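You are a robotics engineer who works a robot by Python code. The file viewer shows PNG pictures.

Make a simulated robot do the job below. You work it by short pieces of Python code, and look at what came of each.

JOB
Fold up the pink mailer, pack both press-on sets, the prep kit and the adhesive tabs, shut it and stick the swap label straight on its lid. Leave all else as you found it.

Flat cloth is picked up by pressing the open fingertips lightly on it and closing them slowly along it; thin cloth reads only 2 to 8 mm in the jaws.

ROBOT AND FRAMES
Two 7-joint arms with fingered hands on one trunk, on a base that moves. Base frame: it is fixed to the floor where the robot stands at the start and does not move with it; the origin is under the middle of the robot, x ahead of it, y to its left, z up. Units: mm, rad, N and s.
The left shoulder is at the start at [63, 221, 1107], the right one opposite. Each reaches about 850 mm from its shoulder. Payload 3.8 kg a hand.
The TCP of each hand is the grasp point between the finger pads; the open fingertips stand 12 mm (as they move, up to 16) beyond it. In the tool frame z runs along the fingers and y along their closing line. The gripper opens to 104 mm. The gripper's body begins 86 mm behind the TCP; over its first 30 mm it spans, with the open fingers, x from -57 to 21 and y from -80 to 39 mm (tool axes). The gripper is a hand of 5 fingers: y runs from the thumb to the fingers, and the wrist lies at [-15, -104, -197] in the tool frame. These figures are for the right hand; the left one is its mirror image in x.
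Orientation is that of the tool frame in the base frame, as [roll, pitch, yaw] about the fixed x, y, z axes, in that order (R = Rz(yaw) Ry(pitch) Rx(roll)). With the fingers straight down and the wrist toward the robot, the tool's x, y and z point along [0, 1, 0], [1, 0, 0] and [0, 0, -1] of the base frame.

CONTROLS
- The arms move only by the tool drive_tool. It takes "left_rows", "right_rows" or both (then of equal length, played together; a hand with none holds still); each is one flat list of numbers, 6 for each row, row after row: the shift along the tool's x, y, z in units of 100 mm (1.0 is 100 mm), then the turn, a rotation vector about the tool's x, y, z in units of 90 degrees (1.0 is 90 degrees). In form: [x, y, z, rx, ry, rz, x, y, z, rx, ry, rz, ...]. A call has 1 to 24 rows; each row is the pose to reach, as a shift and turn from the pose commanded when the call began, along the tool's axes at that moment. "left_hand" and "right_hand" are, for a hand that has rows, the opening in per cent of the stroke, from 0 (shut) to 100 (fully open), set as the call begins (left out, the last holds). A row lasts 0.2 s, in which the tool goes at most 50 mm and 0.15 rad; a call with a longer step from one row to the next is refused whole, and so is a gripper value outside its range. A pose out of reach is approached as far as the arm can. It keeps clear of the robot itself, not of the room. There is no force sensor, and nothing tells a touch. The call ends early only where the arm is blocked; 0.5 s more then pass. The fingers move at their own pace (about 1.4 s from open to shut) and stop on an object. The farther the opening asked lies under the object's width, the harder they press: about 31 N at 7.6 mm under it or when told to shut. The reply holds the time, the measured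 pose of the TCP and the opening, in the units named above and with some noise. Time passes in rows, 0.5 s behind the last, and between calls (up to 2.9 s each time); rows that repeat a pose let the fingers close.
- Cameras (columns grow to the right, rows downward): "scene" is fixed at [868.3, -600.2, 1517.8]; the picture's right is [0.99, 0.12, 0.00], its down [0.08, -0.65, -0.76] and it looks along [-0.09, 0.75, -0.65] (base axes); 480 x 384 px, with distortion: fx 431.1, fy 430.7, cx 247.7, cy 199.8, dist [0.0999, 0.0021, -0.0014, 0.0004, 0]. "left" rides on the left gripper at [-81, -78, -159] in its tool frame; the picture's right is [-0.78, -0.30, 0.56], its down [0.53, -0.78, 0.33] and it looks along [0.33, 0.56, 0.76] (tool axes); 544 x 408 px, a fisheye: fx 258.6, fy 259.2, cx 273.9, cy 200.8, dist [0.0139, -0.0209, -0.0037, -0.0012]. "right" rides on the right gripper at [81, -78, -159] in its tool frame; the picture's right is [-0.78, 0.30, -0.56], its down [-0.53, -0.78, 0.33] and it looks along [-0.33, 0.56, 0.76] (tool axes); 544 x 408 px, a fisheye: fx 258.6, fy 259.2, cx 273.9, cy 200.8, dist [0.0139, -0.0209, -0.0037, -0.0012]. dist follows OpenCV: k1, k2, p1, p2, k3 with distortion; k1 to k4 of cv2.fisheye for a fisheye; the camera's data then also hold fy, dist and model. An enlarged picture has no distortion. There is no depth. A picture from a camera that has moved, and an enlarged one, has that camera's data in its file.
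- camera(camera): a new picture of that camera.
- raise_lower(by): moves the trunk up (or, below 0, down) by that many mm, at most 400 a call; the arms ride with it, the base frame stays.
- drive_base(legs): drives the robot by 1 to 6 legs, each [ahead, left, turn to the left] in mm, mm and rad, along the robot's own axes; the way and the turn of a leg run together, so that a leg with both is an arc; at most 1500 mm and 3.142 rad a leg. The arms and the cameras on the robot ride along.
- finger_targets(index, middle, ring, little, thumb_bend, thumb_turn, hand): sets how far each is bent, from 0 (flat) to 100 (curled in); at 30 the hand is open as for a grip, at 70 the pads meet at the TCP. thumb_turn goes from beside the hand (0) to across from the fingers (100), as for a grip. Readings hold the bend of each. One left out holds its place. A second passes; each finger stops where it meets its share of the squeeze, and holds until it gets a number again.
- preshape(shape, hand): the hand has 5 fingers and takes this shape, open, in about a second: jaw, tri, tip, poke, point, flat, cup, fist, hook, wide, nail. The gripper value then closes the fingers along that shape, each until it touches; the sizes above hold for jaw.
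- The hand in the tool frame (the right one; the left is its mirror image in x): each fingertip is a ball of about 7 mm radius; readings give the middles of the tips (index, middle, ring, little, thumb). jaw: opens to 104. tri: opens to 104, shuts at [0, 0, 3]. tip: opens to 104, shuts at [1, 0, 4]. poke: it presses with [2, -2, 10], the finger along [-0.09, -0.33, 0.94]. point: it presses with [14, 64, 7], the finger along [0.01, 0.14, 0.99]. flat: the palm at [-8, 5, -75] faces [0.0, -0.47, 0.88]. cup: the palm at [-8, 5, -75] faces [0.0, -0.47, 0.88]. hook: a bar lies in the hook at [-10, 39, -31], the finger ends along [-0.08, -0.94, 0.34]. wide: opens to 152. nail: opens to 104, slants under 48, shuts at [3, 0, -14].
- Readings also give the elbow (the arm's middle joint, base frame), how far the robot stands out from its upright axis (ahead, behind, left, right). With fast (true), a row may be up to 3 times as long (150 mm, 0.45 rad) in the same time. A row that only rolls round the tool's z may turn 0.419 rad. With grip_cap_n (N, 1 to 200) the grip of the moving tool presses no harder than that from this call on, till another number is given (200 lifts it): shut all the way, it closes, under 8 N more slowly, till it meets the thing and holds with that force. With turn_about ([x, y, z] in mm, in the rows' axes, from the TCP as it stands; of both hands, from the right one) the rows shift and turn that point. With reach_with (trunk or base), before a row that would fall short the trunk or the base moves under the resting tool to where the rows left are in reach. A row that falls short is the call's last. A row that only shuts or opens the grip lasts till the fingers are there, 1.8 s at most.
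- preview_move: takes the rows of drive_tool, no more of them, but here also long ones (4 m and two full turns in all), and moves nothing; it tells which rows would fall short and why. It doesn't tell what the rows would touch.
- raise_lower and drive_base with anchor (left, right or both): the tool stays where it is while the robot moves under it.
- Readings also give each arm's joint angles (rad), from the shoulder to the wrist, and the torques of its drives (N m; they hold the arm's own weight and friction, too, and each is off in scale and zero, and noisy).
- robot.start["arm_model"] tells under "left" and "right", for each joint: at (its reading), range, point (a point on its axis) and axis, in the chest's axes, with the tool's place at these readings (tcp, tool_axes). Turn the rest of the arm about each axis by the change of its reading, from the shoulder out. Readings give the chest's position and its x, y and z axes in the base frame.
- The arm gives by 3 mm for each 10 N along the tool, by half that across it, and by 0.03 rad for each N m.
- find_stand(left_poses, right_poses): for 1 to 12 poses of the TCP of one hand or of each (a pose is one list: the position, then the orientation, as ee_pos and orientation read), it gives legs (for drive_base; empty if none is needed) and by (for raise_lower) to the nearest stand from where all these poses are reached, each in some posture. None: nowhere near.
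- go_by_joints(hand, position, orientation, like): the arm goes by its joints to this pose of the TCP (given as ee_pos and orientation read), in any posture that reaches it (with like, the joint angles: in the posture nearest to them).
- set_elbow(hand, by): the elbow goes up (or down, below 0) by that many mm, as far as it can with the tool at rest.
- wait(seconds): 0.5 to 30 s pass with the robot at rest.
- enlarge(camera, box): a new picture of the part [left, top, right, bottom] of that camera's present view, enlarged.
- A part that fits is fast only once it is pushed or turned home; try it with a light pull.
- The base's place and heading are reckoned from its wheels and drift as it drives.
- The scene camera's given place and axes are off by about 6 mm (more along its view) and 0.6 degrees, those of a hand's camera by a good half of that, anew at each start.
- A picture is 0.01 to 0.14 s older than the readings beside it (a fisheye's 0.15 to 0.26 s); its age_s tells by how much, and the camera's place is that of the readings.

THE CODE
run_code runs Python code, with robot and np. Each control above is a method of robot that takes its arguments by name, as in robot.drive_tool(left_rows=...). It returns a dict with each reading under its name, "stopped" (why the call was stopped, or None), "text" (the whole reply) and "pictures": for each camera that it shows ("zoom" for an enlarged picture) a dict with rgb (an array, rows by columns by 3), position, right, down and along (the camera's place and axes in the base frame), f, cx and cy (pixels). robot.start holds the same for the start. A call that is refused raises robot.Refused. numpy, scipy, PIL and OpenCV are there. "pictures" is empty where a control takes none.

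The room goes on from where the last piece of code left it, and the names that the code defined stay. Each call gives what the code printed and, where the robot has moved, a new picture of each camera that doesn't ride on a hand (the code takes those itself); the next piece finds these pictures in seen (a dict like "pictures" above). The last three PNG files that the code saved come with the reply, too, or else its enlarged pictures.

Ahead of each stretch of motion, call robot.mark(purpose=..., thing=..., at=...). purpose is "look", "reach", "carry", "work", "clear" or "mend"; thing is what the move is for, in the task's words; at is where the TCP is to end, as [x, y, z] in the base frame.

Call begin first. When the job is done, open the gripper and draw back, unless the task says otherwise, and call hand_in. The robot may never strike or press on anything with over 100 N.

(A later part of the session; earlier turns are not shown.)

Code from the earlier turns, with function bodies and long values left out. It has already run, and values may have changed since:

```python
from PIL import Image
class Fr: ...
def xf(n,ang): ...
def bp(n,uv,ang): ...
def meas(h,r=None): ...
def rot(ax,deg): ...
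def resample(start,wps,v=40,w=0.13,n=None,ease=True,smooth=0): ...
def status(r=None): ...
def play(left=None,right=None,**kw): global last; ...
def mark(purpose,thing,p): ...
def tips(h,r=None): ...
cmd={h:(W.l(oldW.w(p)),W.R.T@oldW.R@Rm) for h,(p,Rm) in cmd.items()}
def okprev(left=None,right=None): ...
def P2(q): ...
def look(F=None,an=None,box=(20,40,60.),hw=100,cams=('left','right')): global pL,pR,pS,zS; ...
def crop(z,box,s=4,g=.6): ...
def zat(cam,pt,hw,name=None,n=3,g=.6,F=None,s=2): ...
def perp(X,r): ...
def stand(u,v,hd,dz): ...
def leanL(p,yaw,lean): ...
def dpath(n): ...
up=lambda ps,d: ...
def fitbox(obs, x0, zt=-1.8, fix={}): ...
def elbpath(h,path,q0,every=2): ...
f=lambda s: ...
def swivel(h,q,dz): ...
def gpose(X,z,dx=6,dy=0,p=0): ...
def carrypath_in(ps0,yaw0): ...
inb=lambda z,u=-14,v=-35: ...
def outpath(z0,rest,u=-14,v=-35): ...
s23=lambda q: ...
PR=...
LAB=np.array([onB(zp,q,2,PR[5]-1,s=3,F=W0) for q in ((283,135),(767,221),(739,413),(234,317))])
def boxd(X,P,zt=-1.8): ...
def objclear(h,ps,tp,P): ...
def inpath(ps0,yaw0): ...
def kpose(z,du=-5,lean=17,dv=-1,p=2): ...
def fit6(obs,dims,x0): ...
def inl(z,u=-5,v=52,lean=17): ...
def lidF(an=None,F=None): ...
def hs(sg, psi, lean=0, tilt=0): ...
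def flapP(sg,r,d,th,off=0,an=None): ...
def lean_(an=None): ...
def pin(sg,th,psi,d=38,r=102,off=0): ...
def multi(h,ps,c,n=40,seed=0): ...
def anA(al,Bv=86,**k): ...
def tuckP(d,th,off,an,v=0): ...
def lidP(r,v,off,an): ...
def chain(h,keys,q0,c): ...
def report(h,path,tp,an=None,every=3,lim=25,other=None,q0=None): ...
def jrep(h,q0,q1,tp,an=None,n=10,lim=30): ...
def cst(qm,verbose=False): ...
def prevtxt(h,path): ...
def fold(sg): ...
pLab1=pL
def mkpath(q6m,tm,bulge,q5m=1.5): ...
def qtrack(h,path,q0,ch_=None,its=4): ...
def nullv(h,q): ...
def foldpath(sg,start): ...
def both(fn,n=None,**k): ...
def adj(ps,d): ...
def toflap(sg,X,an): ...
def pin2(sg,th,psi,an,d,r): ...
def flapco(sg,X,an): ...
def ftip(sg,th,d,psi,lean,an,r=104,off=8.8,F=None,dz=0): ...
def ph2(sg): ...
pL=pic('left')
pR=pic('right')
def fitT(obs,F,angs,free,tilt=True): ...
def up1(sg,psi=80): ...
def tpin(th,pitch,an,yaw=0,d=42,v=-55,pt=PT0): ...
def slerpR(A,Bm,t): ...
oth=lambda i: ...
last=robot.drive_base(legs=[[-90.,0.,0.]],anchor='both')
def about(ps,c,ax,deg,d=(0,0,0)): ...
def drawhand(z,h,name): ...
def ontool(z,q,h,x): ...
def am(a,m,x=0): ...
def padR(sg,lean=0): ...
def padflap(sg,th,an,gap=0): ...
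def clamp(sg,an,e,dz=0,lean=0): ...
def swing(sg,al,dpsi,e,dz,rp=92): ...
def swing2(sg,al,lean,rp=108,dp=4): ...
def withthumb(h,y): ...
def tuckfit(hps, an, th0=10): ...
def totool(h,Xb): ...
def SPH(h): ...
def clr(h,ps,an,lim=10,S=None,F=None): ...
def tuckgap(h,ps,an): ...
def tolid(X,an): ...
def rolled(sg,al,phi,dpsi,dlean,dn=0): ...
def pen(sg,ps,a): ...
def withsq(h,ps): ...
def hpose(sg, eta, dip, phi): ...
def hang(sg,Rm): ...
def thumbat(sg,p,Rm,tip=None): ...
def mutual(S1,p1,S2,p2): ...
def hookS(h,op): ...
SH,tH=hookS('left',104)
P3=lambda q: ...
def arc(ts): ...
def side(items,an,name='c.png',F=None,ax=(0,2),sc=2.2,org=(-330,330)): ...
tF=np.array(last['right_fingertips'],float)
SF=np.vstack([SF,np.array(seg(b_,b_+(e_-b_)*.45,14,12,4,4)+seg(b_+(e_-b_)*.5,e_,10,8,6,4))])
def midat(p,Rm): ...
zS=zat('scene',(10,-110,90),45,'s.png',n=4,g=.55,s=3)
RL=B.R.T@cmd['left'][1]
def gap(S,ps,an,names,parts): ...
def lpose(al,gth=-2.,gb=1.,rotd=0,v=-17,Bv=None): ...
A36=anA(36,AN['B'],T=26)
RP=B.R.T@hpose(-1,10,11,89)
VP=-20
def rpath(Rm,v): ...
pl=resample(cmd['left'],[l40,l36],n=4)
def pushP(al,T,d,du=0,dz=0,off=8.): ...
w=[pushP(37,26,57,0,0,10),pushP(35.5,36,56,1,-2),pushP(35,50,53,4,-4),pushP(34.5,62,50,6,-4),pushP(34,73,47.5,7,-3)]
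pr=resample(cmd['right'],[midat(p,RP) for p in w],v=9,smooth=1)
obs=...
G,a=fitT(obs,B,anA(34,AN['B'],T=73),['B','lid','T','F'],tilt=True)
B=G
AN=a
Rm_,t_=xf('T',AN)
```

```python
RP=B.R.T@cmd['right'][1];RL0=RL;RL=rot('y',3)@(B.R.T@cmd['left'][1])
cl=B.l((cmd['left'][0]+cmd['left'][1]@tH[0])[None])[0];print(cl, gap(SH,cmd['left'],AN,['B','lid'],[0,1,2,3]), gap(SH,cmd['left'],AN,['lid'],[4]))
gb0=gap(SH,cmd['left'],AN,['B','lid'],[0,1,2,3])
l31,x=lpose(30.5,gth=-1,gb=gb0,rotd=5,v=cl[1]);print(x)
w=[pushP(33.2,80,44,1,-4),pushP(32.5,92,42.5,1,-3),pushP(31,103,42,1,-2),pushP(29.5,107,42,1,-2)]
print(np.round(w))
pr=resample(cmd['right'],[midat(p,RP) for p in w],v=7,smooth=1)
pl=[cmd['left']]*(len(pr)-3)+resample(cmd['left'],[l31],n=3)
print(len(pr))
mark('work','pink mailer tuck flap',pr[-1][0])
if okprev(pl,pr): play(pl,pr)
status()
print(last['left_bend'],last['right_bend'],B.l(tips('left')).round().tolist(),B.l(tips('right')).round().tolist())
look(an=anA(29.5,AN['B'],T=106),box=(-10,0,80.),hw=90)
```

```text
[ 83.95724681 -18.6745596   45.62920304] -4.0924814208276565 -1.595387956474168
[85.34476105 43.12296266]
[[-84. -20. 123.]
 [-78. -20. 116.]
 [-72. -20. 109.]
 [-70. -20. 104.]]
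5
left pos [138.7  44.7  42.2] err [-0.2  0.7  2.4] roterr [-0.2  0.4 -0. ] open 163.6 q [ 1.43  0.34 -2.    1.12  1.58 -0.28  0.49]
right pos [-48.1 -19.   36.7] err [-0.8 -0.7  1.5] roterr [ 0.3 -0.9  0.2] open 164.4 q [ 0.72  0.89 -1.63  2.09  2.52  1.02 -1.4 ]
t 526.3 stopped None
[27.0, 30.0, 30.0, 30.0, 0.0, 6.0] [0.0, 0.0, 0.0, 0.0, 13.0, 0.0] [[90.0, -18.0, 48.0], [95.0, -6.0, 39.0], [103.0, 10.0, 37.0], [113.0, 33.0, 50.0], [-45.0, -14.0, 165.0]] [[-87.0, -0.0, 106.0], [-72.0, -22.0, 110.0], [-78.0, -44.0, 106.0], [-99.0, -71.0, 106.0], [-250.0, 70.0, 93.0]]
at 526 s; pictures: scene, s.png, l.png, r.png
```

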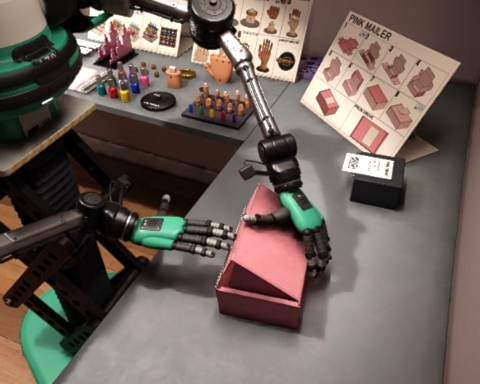

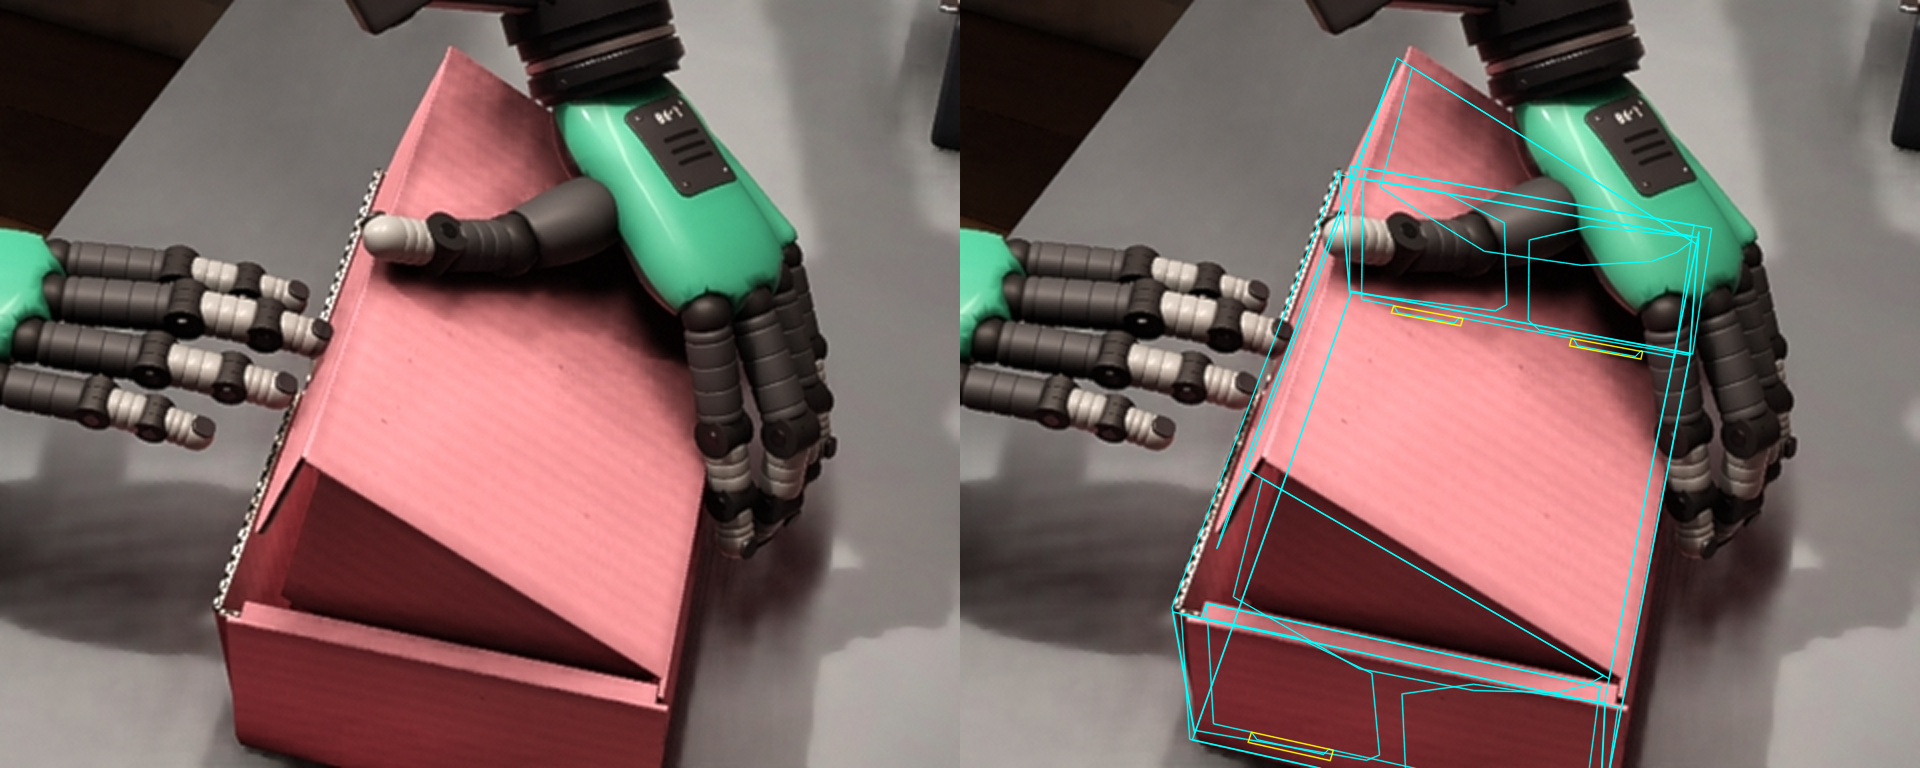

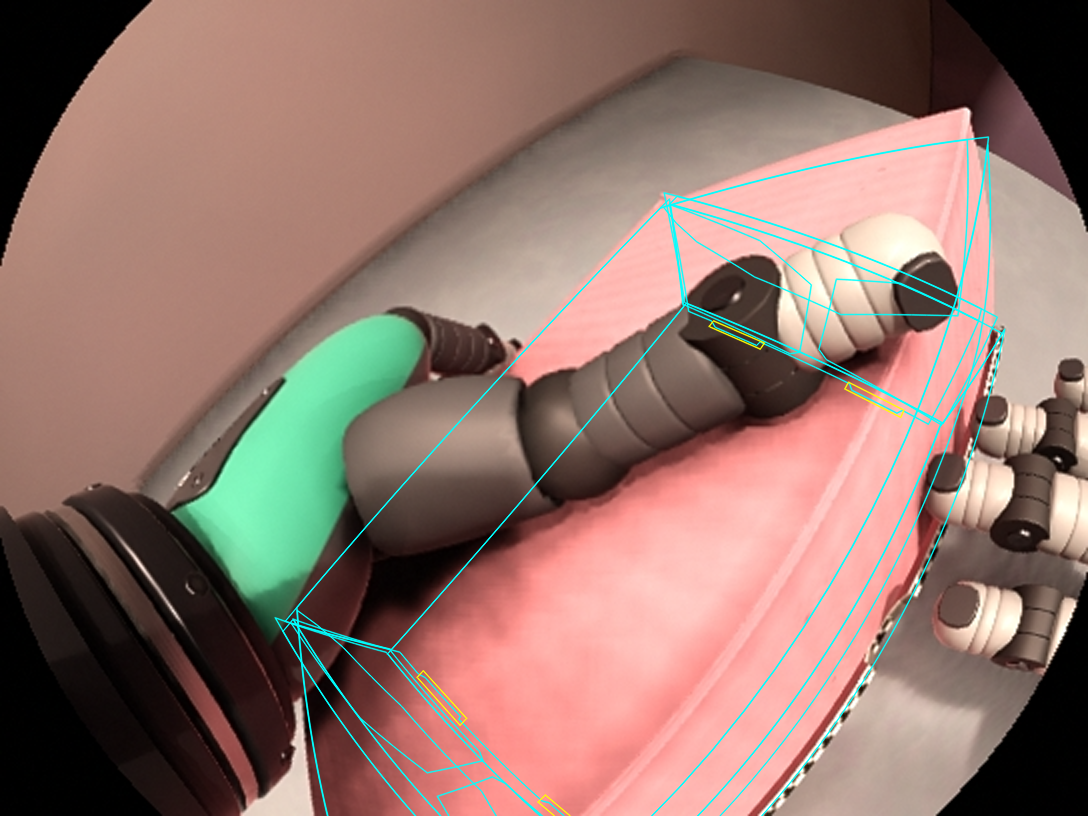

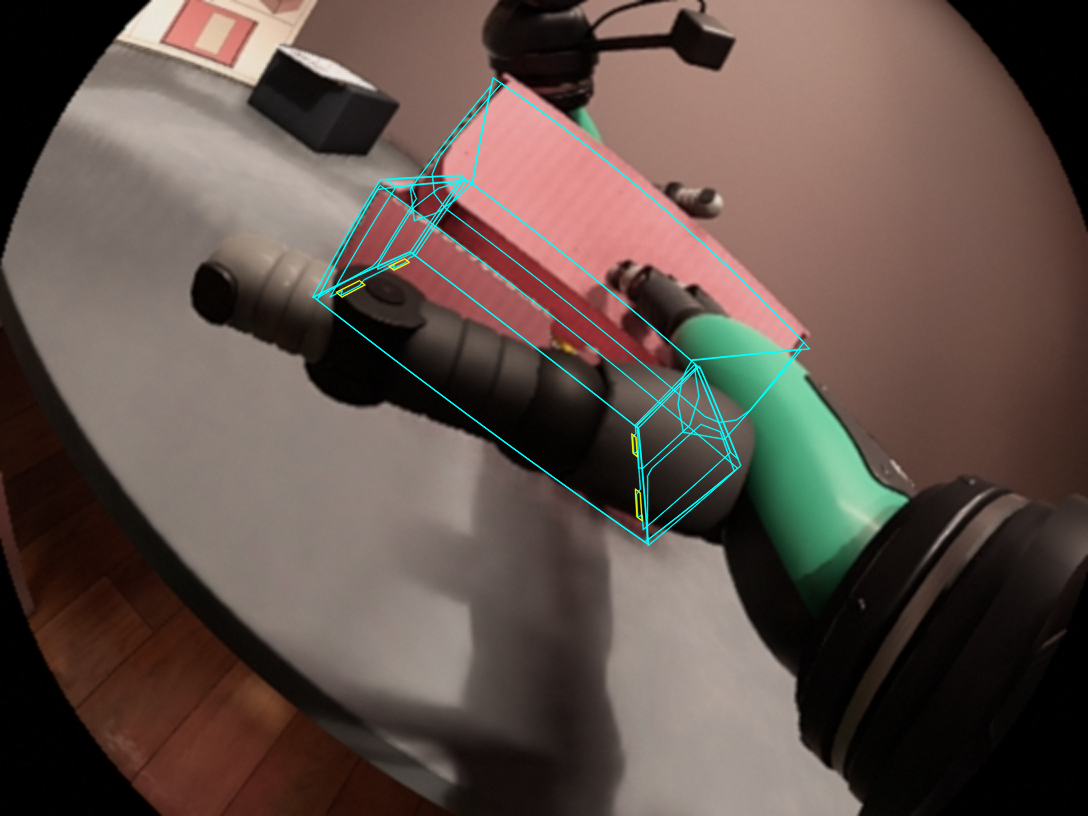

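```python
obs=[(zS,'lid',(292.3,-108,-1.8),P2((303,458))),(zS,'lid',(292.3,108,-1.8),P2((450,46))),(zS,'lid',(148.3,-108,-1.8),P2((661,680))),(zS,'oR',(75.5,-192.4,-1.8),P2((667,708))),(zS,'oR',(-75.5,-192.4,-1.8),P2((226,617))),(zS,'oR',(-75.5,-118.5,-1.8),P2((235,742))),(zS,'F',(-147.5,-115.7,-1.8),P2((214,611))),(zS,'F',(-147.5,115.7,-1.8),P2((375,170))),(zS,'T',(349,-100,-1.8),P2((257,530))),
(pR,'lid',(292.3,108,-1.8),P2((507,74))),(pR,'lid',(292.3,-108,-1.8),P2((809,334))),(pR,'F',(-147.5,115.7,-1.8),P2((381,187))),(pR,'T',(358.6,84,-1.8),P2((455,193))),(pR,'T',(340,102.7,-1.8),P2((447,153))),
(pL,'lid',(292.3,-108,-1.8),P2((968,108))),(pL,'oR',(75.5,-192.4,-1.8),P2((662,194))),(pL,'F',(-147.5,-115.7,-1.8),P2((1003,332)))]
G,a=fitT(obs,B,anA(32,AN['B'],T=104),['B','lid','T','F'],tilt=True)
B=G;AN=a
print('alpha',180-AN['B']-AN['lid'],clr('left',meas('left'),AN,12,SH),'|',clr('right',meas('right'),AN,12,SF))
Rm_,t_=xf('T',AN);print('tips in tuck',((B.l(tips('right'))-t_)@Rm_-[292.3,0,0]).round(1).tolist(), B.l(tips('right')).round(1).tolist())
print('F top inner',bp('F',(-147.5,0,0),AN).round(1),'tuck tip',bp('T',(358.6,0,-1.8),AN).round(1),'hinge',lidF(AN)[0].round(1),'cmd tip',B.l((cmd['right'][0]+cmd['right'][1]@tF[1])[None]).round(1))
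for al,T in [(28,106),(26,106),(24,106),(22,105),(20,104),(18,102)]:
    an=anA(al,AN['B'],T=T);print(al,T,'tip',bp('T',(358.6,0,-1.8),an).round(1)[[0,2]],'ball d45',tuckP(45,T,8,an).round(1)[[0,2]],'d40',tuckP(40,T,8,an).round(1)[[0,2]])
zL=zat('left',(-75,-10,90),110,'l.png',n=3,g=.7,s=2)
```

```text
pose [103.9  22.2] 7.3 tilt -0.7 dS [ 0.5 -1.3 -0.1] {'B': 92.7, 'lid': 55.6, 'T': 103.7, 'F': 85.3} res [0.9 0.9 1.  1.4 0.6 0.7 1.9 0.7 1.5 2.4 2.6 0.8 2.6 3.3 0.9 1.1 2.1]
alpha 31.715262957595314 B/ind:-5 lid/ind:-5 lid/thu:-2 T/thu:0 lid/wri:8 dL/wri:9 B/mid:11 | T/mid:-1 T/rin:3
tips in tuck [[52.3, 0.4, -21.4], [44.0, -21.4, -8.4], [50.0, -43.6, -13.2], [56.5, -70.0, -33.5], [115.6, 71.7, -172.4]] [[-88.1, 0.4, 106.3], [-73.1, -21.4, 110.2], [-79.6, -43.6, 105.9], [-100.8, -70.0, 106.1], [-251.2, 71.7, 92.9]]
F top inner [-80.5   0.   72.8] tuck tip [-73.7   0.   86.9] hinge [71.5  0.  74.5] cmd tip [[-71.5 -19.2 104.1]]
28 106 tip [-71.7  76.8] ball d45 [-72.9  99.8] d40 [-71.9 104.7]
26 106 tip [-71.7  71.9] ball d45 [-73.7  94.7] d40 [-72.8  99.6]
24 106 tip [-71.6  66.9] ball d45 [-74.4  89.7] d40 [-73.7  94.6]
22 105 tip [-72.4  62.1] ball d45 [-75.6  84.8] d40 [-75.   89.8]
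20 104 tip [-73.   57.2] ball d45 [-76.7  79.9] d40 [-76.1  84.9]
18 102 tip [-74.7  52.5] ball d45 [-78.3  75.2] d40 [-77.8  80.1]
at 526 s; pictures: l.png
```

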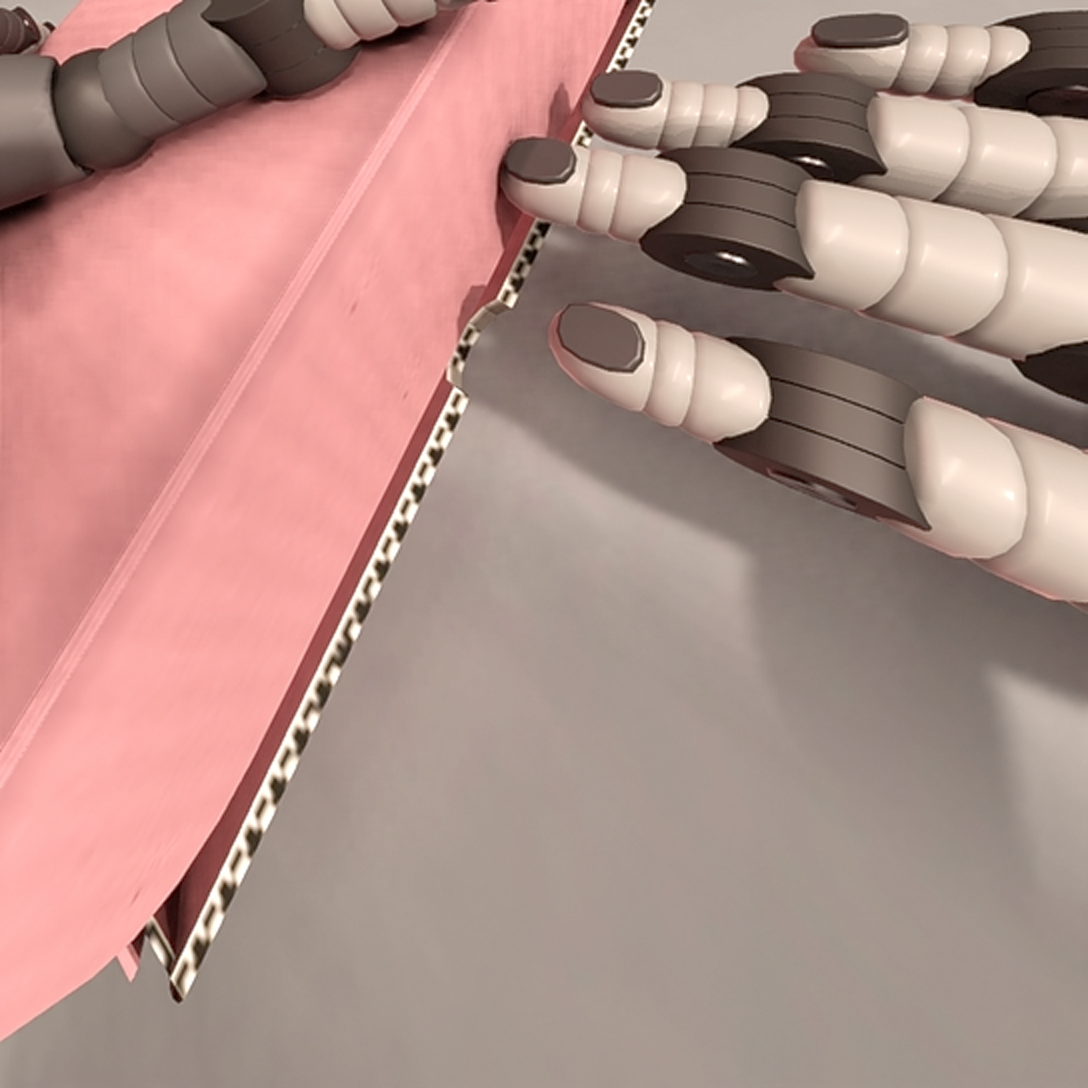

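```python
RP=B.R.T@cmd['right'][1];RL=rot('y',5)@(B.R.T@cmd['left'][1])
cl=B.l((cmd['left'][0]+cmd['left'][1]@tH[0])[None])[0];gb0=gap(SH,cmd['left'],AN,['B','lid'],[0,1,2,3]);print(cl,gb0,gap(SH,cmd['left'],AN,['lid'],[4]))
l25,x=lpose(25,gth=-3,gb=gb0+.5,rotd=8.5,v=cl[1]);print(x)
l19,x=lpose(19.5,gth=-4,gb=gb0+1,rotd=12.5,v=cl[1]);print(x,clr('left',l19,anA(20,AN['B']),14,SH))
w=[[-71.3,-19.2,93],[-72.5,-19.2,82.5]]
pr=resample(cmd['right'],[midat(p,RP) for p in w],n=6);pl=resample(cmd['left'],[l25,l19],n=6)
print(round(mutual(SF,pr[-1],SH,l19)),clr('right',pr[-1],anA(21,AN['B'],T=106),10,SF),qtrack('left',pl,last['left_joint angles'])[-1].round(2))
mark('work','pink mailer lid and tuck flap',pr[-1][0])
if okprev(pl,pr): play(pl,pr)
status()
print(last['left_bend'],last['right_bend'],B.l(tips('left')).round().tolist(),B.l(tips('right')).round().tolist())
look(an=anA(21,AN['B'],T=105),box=(-10,0,70.),hw=90)
```

```text
[ 83.84803874 -18.92328535  43.12296266] -5.696235781657975 -4.861674152371206
[89.76842632 35.43983113]
[95.81621524 30.88990401] lid/thu:-5 B/ind:-5 lid/ind:-4 lid/wri:2 dL/wri:4 lid/pal:9 T/thu:9 lid/rin:10 B/rin:11 B/pal:11 dL/pal:11 B/mid:11 lid/mid:11 B/lit:12 lid/lit:12
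30 T/mid:-4 F/rin:1 T/rin:1 F/mid:4 F/ind:7 T/ind:9 [ 1.35  0.32 -1.97  1.08  1.05 -0.19  0.89]
left pos [151.9  46.2  23.9] err [0.3 0.6 2.4] roterr [-0.4  0.1  0.1] open 165.7 q [ 1.34  0.34 -1.95  1.09  1.07 -0.2   0.85]
right pos [-50.5 -17.7  14.8] err [-2.2  0.7  1.2] roterr [ 0.2 -0.7 -0.1] open 164.5 q [ 0.7   0.86 -1.64  2.02  2.47  1.   -1.36]
t 528.0 stopped None
[28.0, 30.0, 30.0, 30.0, 0.0, 0.0] [0.0, 0.0, 0.0, 0.0, 12.0, 0.0] [[97.0, -22.0, 35.0], [106.0, -6.0, 29.0], [115.0, 9.0, 28.0], [123.0, 32.0, 42.0], [-42.0, -12.0, 150.0]] [[-90.0, 2.0, 84.0], [-75.0, -19.0, 85.0], [-82.0, -42.0, 84.0], [-103.0, -69.0, 84.0], [-253.0, 74.0, 71.0]]
at 528 s; pictures: scene, s.png, l.png, r.png
```

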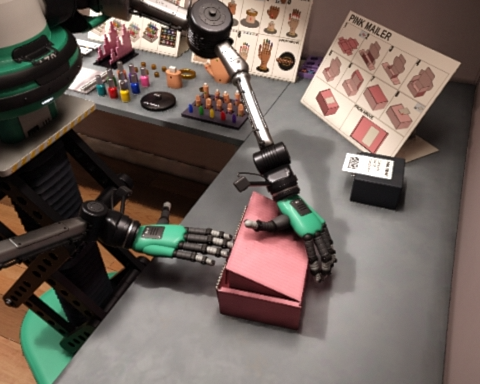

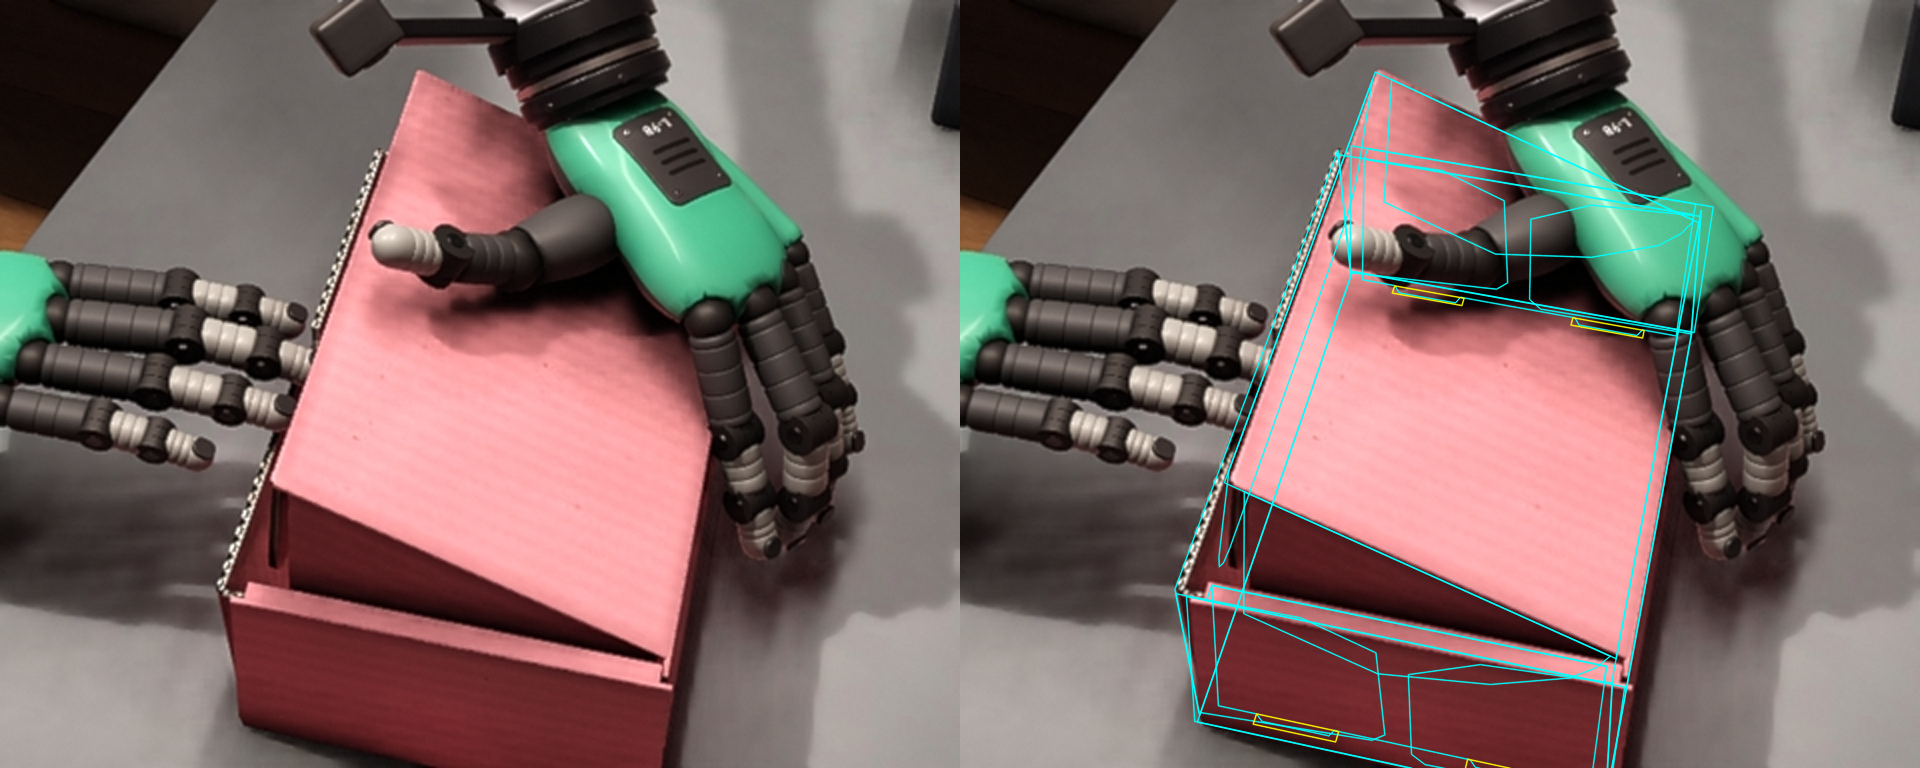

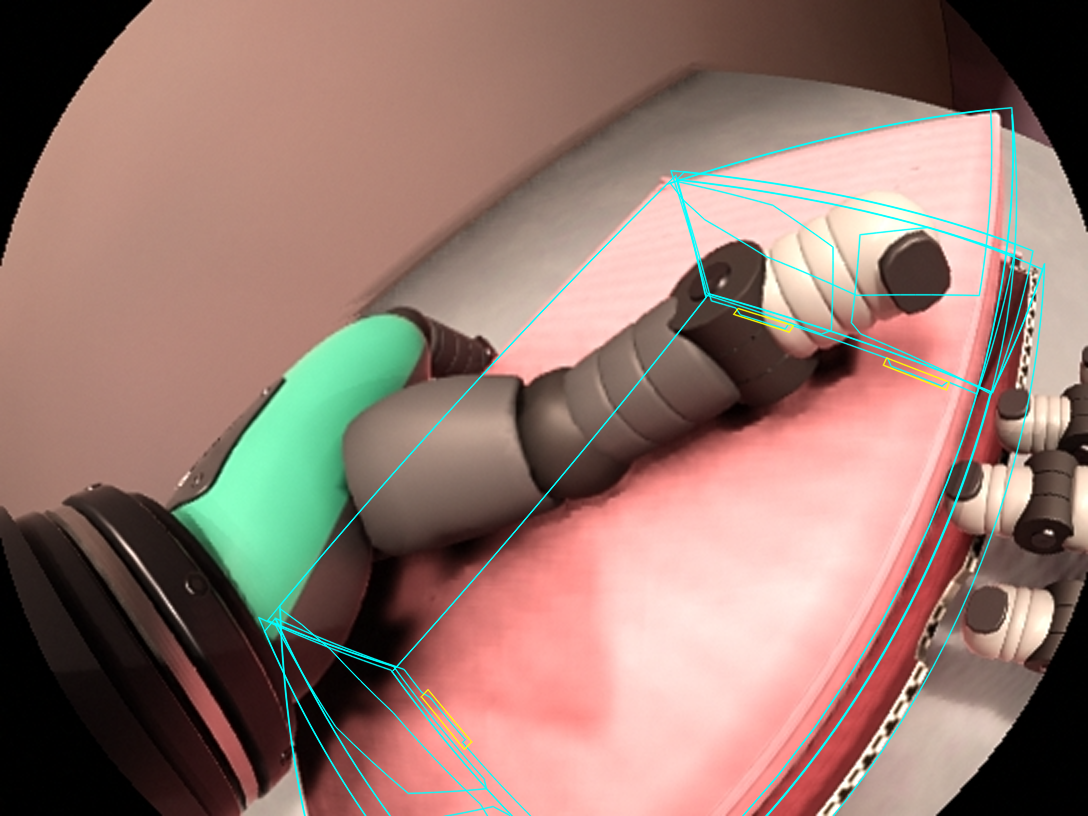

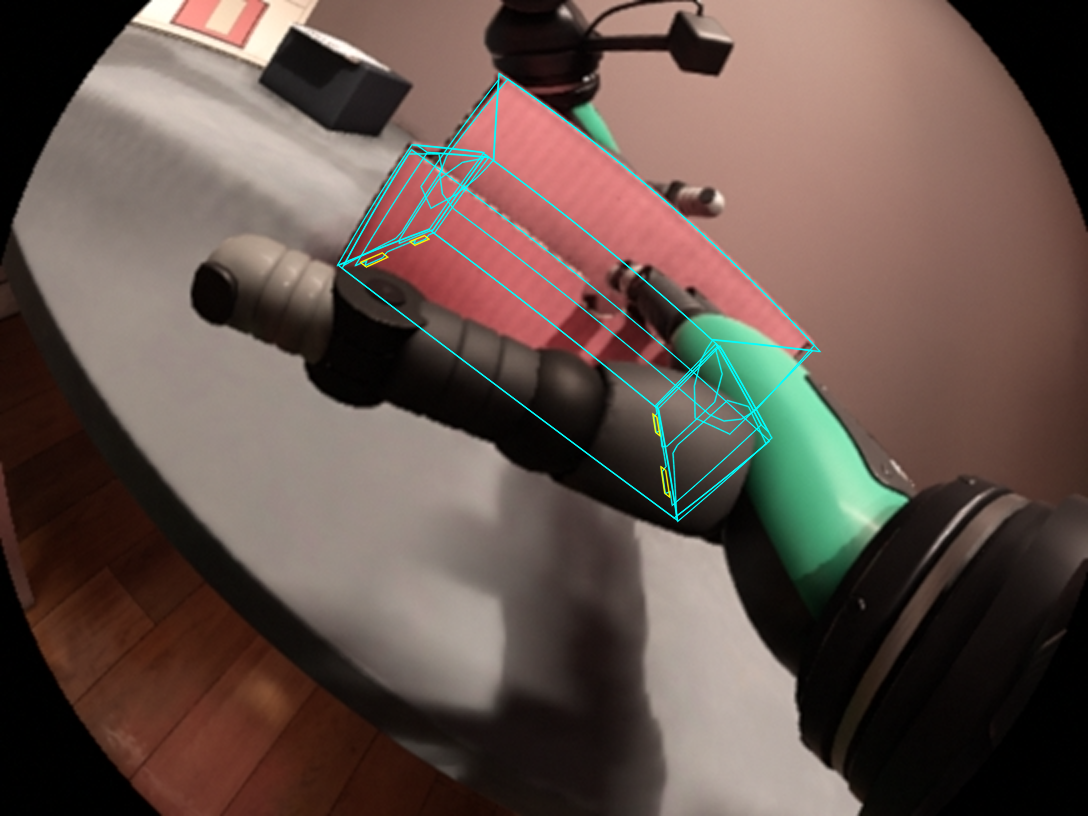

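```python
obs=[(zS,'lid',(292.3,-108,-1.8),P2((272,483))),(zS,'lid',(292.3,108,-1.8),P2((418,70))),(zS,'lid',(148.3,-108,-1.8),P2((665,658))),(zS,'oR',(75.5,-192.4,-1.8),P2((672,688))),(zS,'oR',(-75.5,-192.4,-1.8),P2((231,599))),(zS,'oR',(-75.5,-118.5,-1.8),P2((240,722))),(zS,'F',(-147.5,-115.7,-1.8),P2((218,592))),(zS,'F',(-147.5,115.7,-1.8),P2((375,150))),(zS,'T',(349,-100,-1.8),P2((270,565))),
(pR,'lid',(292.3,108,-1.8),P2((503,76))),(pR,'lid',(292.3,-108,-1.8),P2((815,347))),(pR,'F',(-147.5,115.7,-1.8),P2((408,148))),
(pL,'lid',(292.3,-108,-1.8),P2((1000,114))),(pL,'oR',(75.5,-192.4,-1.8),P2((662,177))),(pL,'F',(-147.5,-115.7,-1.8),P2((1040,270)))]
G,a=fitT(obs,B,anA(21,AN['B'],T=106),['B','lid','T','F'],tilt=False)
B=G;AN=a
print('alpha',180-AN['B']-AN['lid'],'tuck tip',bp('T',(358.6,0,-1.8),AN).round(1),B.l(tips('right')).round(1).tolist())
RP=B.R.T@cmd['right'][1];RQ=B.R.T@hpose(-1,10,16,90)
w=[midat([-86,-22,89],RP),midat([-91,-34,118],slerpR(RP,RQ,.3)),midat([-83,-46,142],slerpR(RP,RQ,.6)),midat([-58,-50,143],RQ),midat([-54,-50,128],RQ),midat([-58,-50,100],RQ),midat([-59,-50,77],RQ)]
pr=resample(cmd['right'],w[:4],v=20,smooth=1,ease=False);pr+=resample(pr[-1],w[4:],v=11,ease=False)
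SL2=SH.copy();
for p,q in zip(pr,qtrack('right',pr,last['right_joint angles'])):
    t=np.array(tF)@p[1].T+p[0];print(B.l(t)[1].round(),q[4].round(2),clr('right',p,{**AN,'T':97},8,SF),round(np.linalg.norm(t[:4]-tips('left')[4],axis=1).min()),round(mutual(SF,p,SH,cmd['left'])))
print(okprev(right=pr))
```

```text
pose [106.6  24.6] 7.6 tilt -0.0 dS [1.  0.8 0.3] {'B': 92.6, 'lid': 67.3, 'T': 107.5, 'F': 84.9} res [0.2 0.6 1.6 0.3 0.5 1.  1.8 0.6 1.8 3.9 0.1 0.2 2.2 3.1 1.7]
alpha 20.16070587061178 tuck tip [-68.9   0.   57.2] [[-92.8, 0.1, 84.1], [-78.3, -21.1, 84.6], [-84.7, -43.9, 83.7], [-106.2, -70.1, 83.9], [-255.3, 72.8, 71.4]]
[-85. -24.  94.] 2.51 T/mid:4 70 28
[-89. -29. 107.] 2.55  64 26
[-89. -36. 121.] 2.6  57 25
[-84. -42. 133.] 2.67  51 25
[-74. -47. 141.] 2.76  45 24
[-58. -50. 143.] 2.85  33 19
[-56. -50. 134.] 2.83 lid/rin:1 T/rin:2 lid/mid:4 T/mid:5 lid/ind:8 35 11
[-55. -50. 124.] 2.81 lid/rin:-7 T/rin:-5 lid/mid:-5 T/mid:-3 lid/ind:-1 T/ind:-1 39 5
[-56. -50. 115.] 2.78 T/rin:-6 T/mid:-6 T/ind:-5 lid/mid:-4 lid/ind:-3 lid/rin:-0 T/lit:7 47 4
[-57. -50. 106.] 2.75 T/rin:-7 T/ind:-6 T/mid:-5 lid/mid:5 lid/ind:6 T/lit:6 55 8
[-58. -50.  96.] 2.72 T/rin:-8 T/ind:-7 T/mid:-5 T/lit:5 63 14
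[-59. -50.  87.] 2.69 T/ind:-8 T/mid:-7 T/rin:-7 T/lit:3 F/rin:8 72 21
[-59. -50.  77.] 2.66 T/mid:-9 T/ind:-6 T/rin:-5 F/rin:-2 F/lit:0 T/lit:2 F/mid:2 F/ind:3 81 29
True
at 528 s; pictures: scene
```

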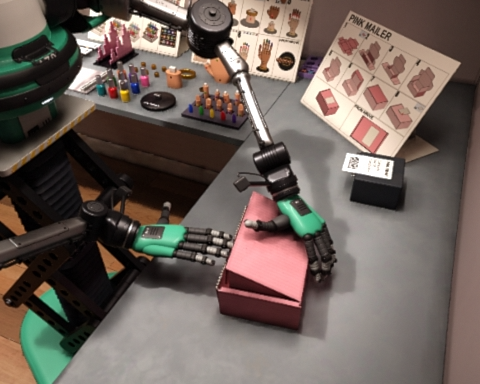

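```python
R13=B.R.T@hpose(-1,10,13,90);R17=B.R.T@hpose(-1,10,18,90)
w=[midat([-87,-24,89],RP),midat([-92,-38,118],RP),midat([-85,-52,142],R13),midat([-58,-58,143],R13),midat([-54,-58,128],R13),midat([-58,-58,100],slerpR(R13,R17,.5)),midat([-59,-58,78],R17)]
p1=resample(cmd['right'],w[:4],v=20,smooth=1,ease=False);p2=resample(p1[-1],w[4:],v=11,ease=False)
pr=p1+p2
print(qtrack('right',pr,last['right_joint angles'])[:,4].max().round(2),min(round(mutual(SF,p,SH,cmd['left'])) for p in pr))
mark('work','pink mailer lid',pr[-1][0])
if okprev(right=pr): play(right=pr)
status()
print(last['left_bend'],last['right_bend'],B.l(tips('left')).round().tolist(),B.l(tips('right')).round().tolist())
look(an=anA(1,AN['B'],T=88),box=(-10,0,60.),hw=90)
```

```text
2.74 8
left pos [150.3  45.5  22.3] err [-1.3 -0.2  0.8] roterr [-0.1  0.2 -0.1] open 163.6 q [ 1.34  0.33 -1.95  1.09  1.07 -0.2   0.85]
right pos [-35.  -57.4  20.9] err [-1.3  1.1  1.3] roterr [ 0.1 -0.5  0.3] open 164.9 q [ 0.78  0.99 -1.61  2.06  2.72  0.86 -1.51]
t 530.9 stopped None
[30.0, 30.0, 30.0, 30.0, 0.0, 1.0] [0.0, 0.0, 0.0, 0.0, 12.0, 1.0] [[91.0, -20.0, 32.0], [102.0, -9.0, 27.0], [110.0, 6.0, 26.0], [119.0, 29.0, 40.0], [-50.0, -16.0, 141.0]] [[-75.0, -37.0, 83.0], [-60.0, -57.0, 81.0], [-66.0, -80.0, 81.0], [-87.0, -107.0, 85.0], [-241.0, 31.0, 85.0]]
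at 531 s; pictures: scene, s.png, l.png, r.png
```

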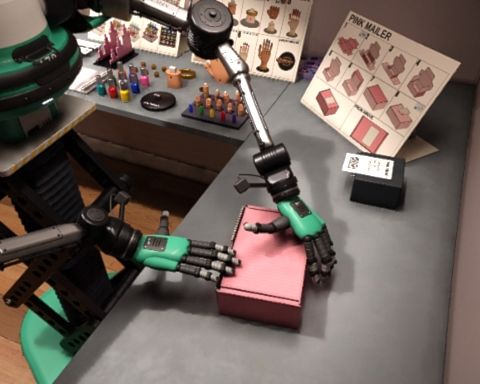

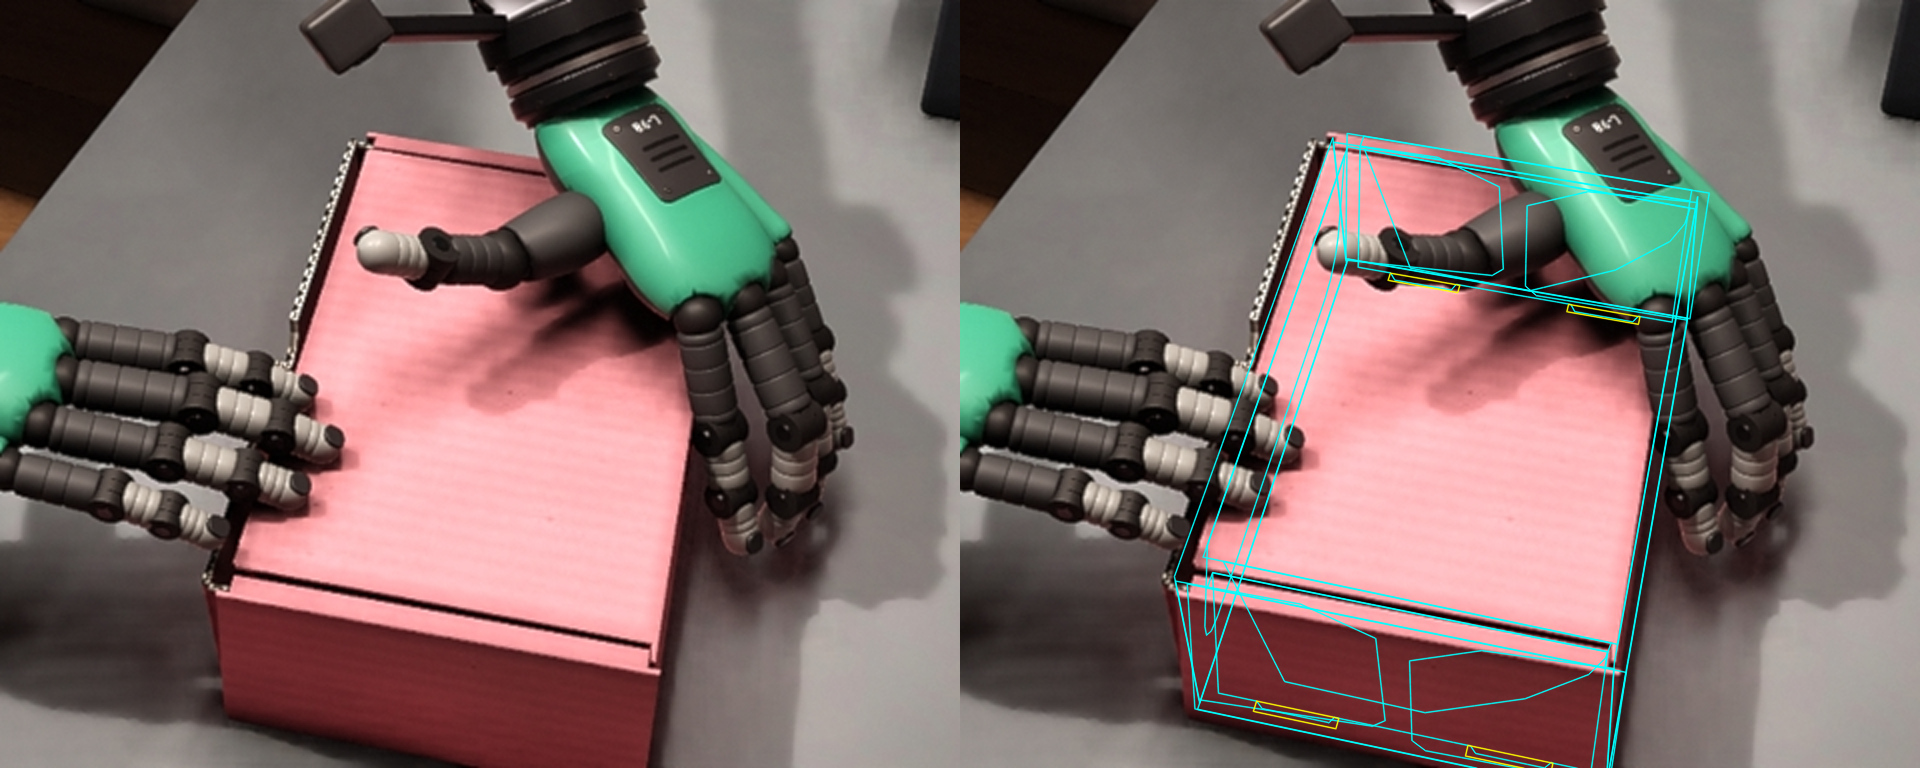

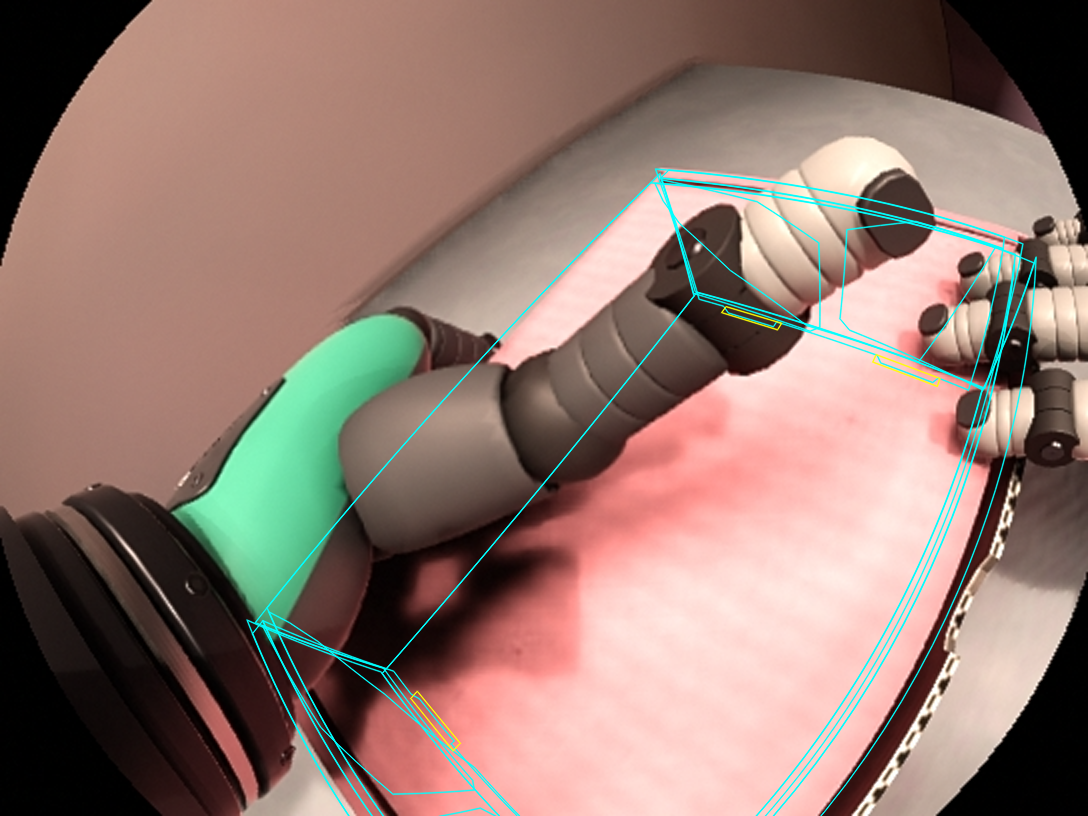

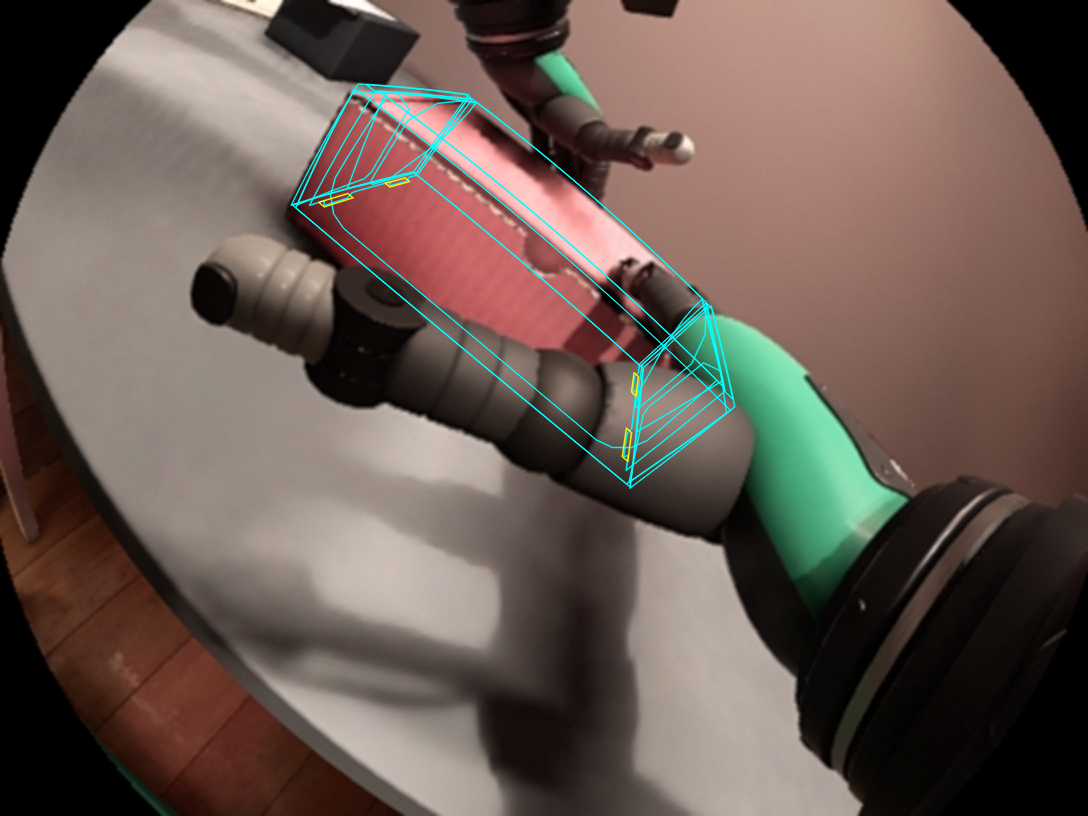

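```python
zLab=zat('scene',(0,0,0),42,'s.png',n=6,g=.8,s=3,F=Fr((245,374),0,60))
print(type(pLab1), pLab1['rgb'].shape, pLab1['position'], LAB, PR.o, np.degrees(PR.a))
Image.fromarray(crop(pLab1,[0,0,pLab1['rgb'].shape[1],pLab1['rgb'].shape[0]],2,.8)).save('l.png')
zC=zat('scene',(0,0,0),70,'c.png',n=6,g=1.,s=3,F=Fr((150,640),0,110))
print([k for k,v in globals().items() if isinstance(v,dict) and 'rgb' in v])
```

```text
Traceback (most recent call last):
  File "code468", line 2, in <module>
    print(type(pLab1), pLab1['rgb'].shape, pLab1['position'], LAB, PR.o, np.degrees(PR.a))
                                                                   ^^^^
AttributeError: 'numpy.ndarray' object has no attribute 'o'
at 531 s; pictures: s.png
```

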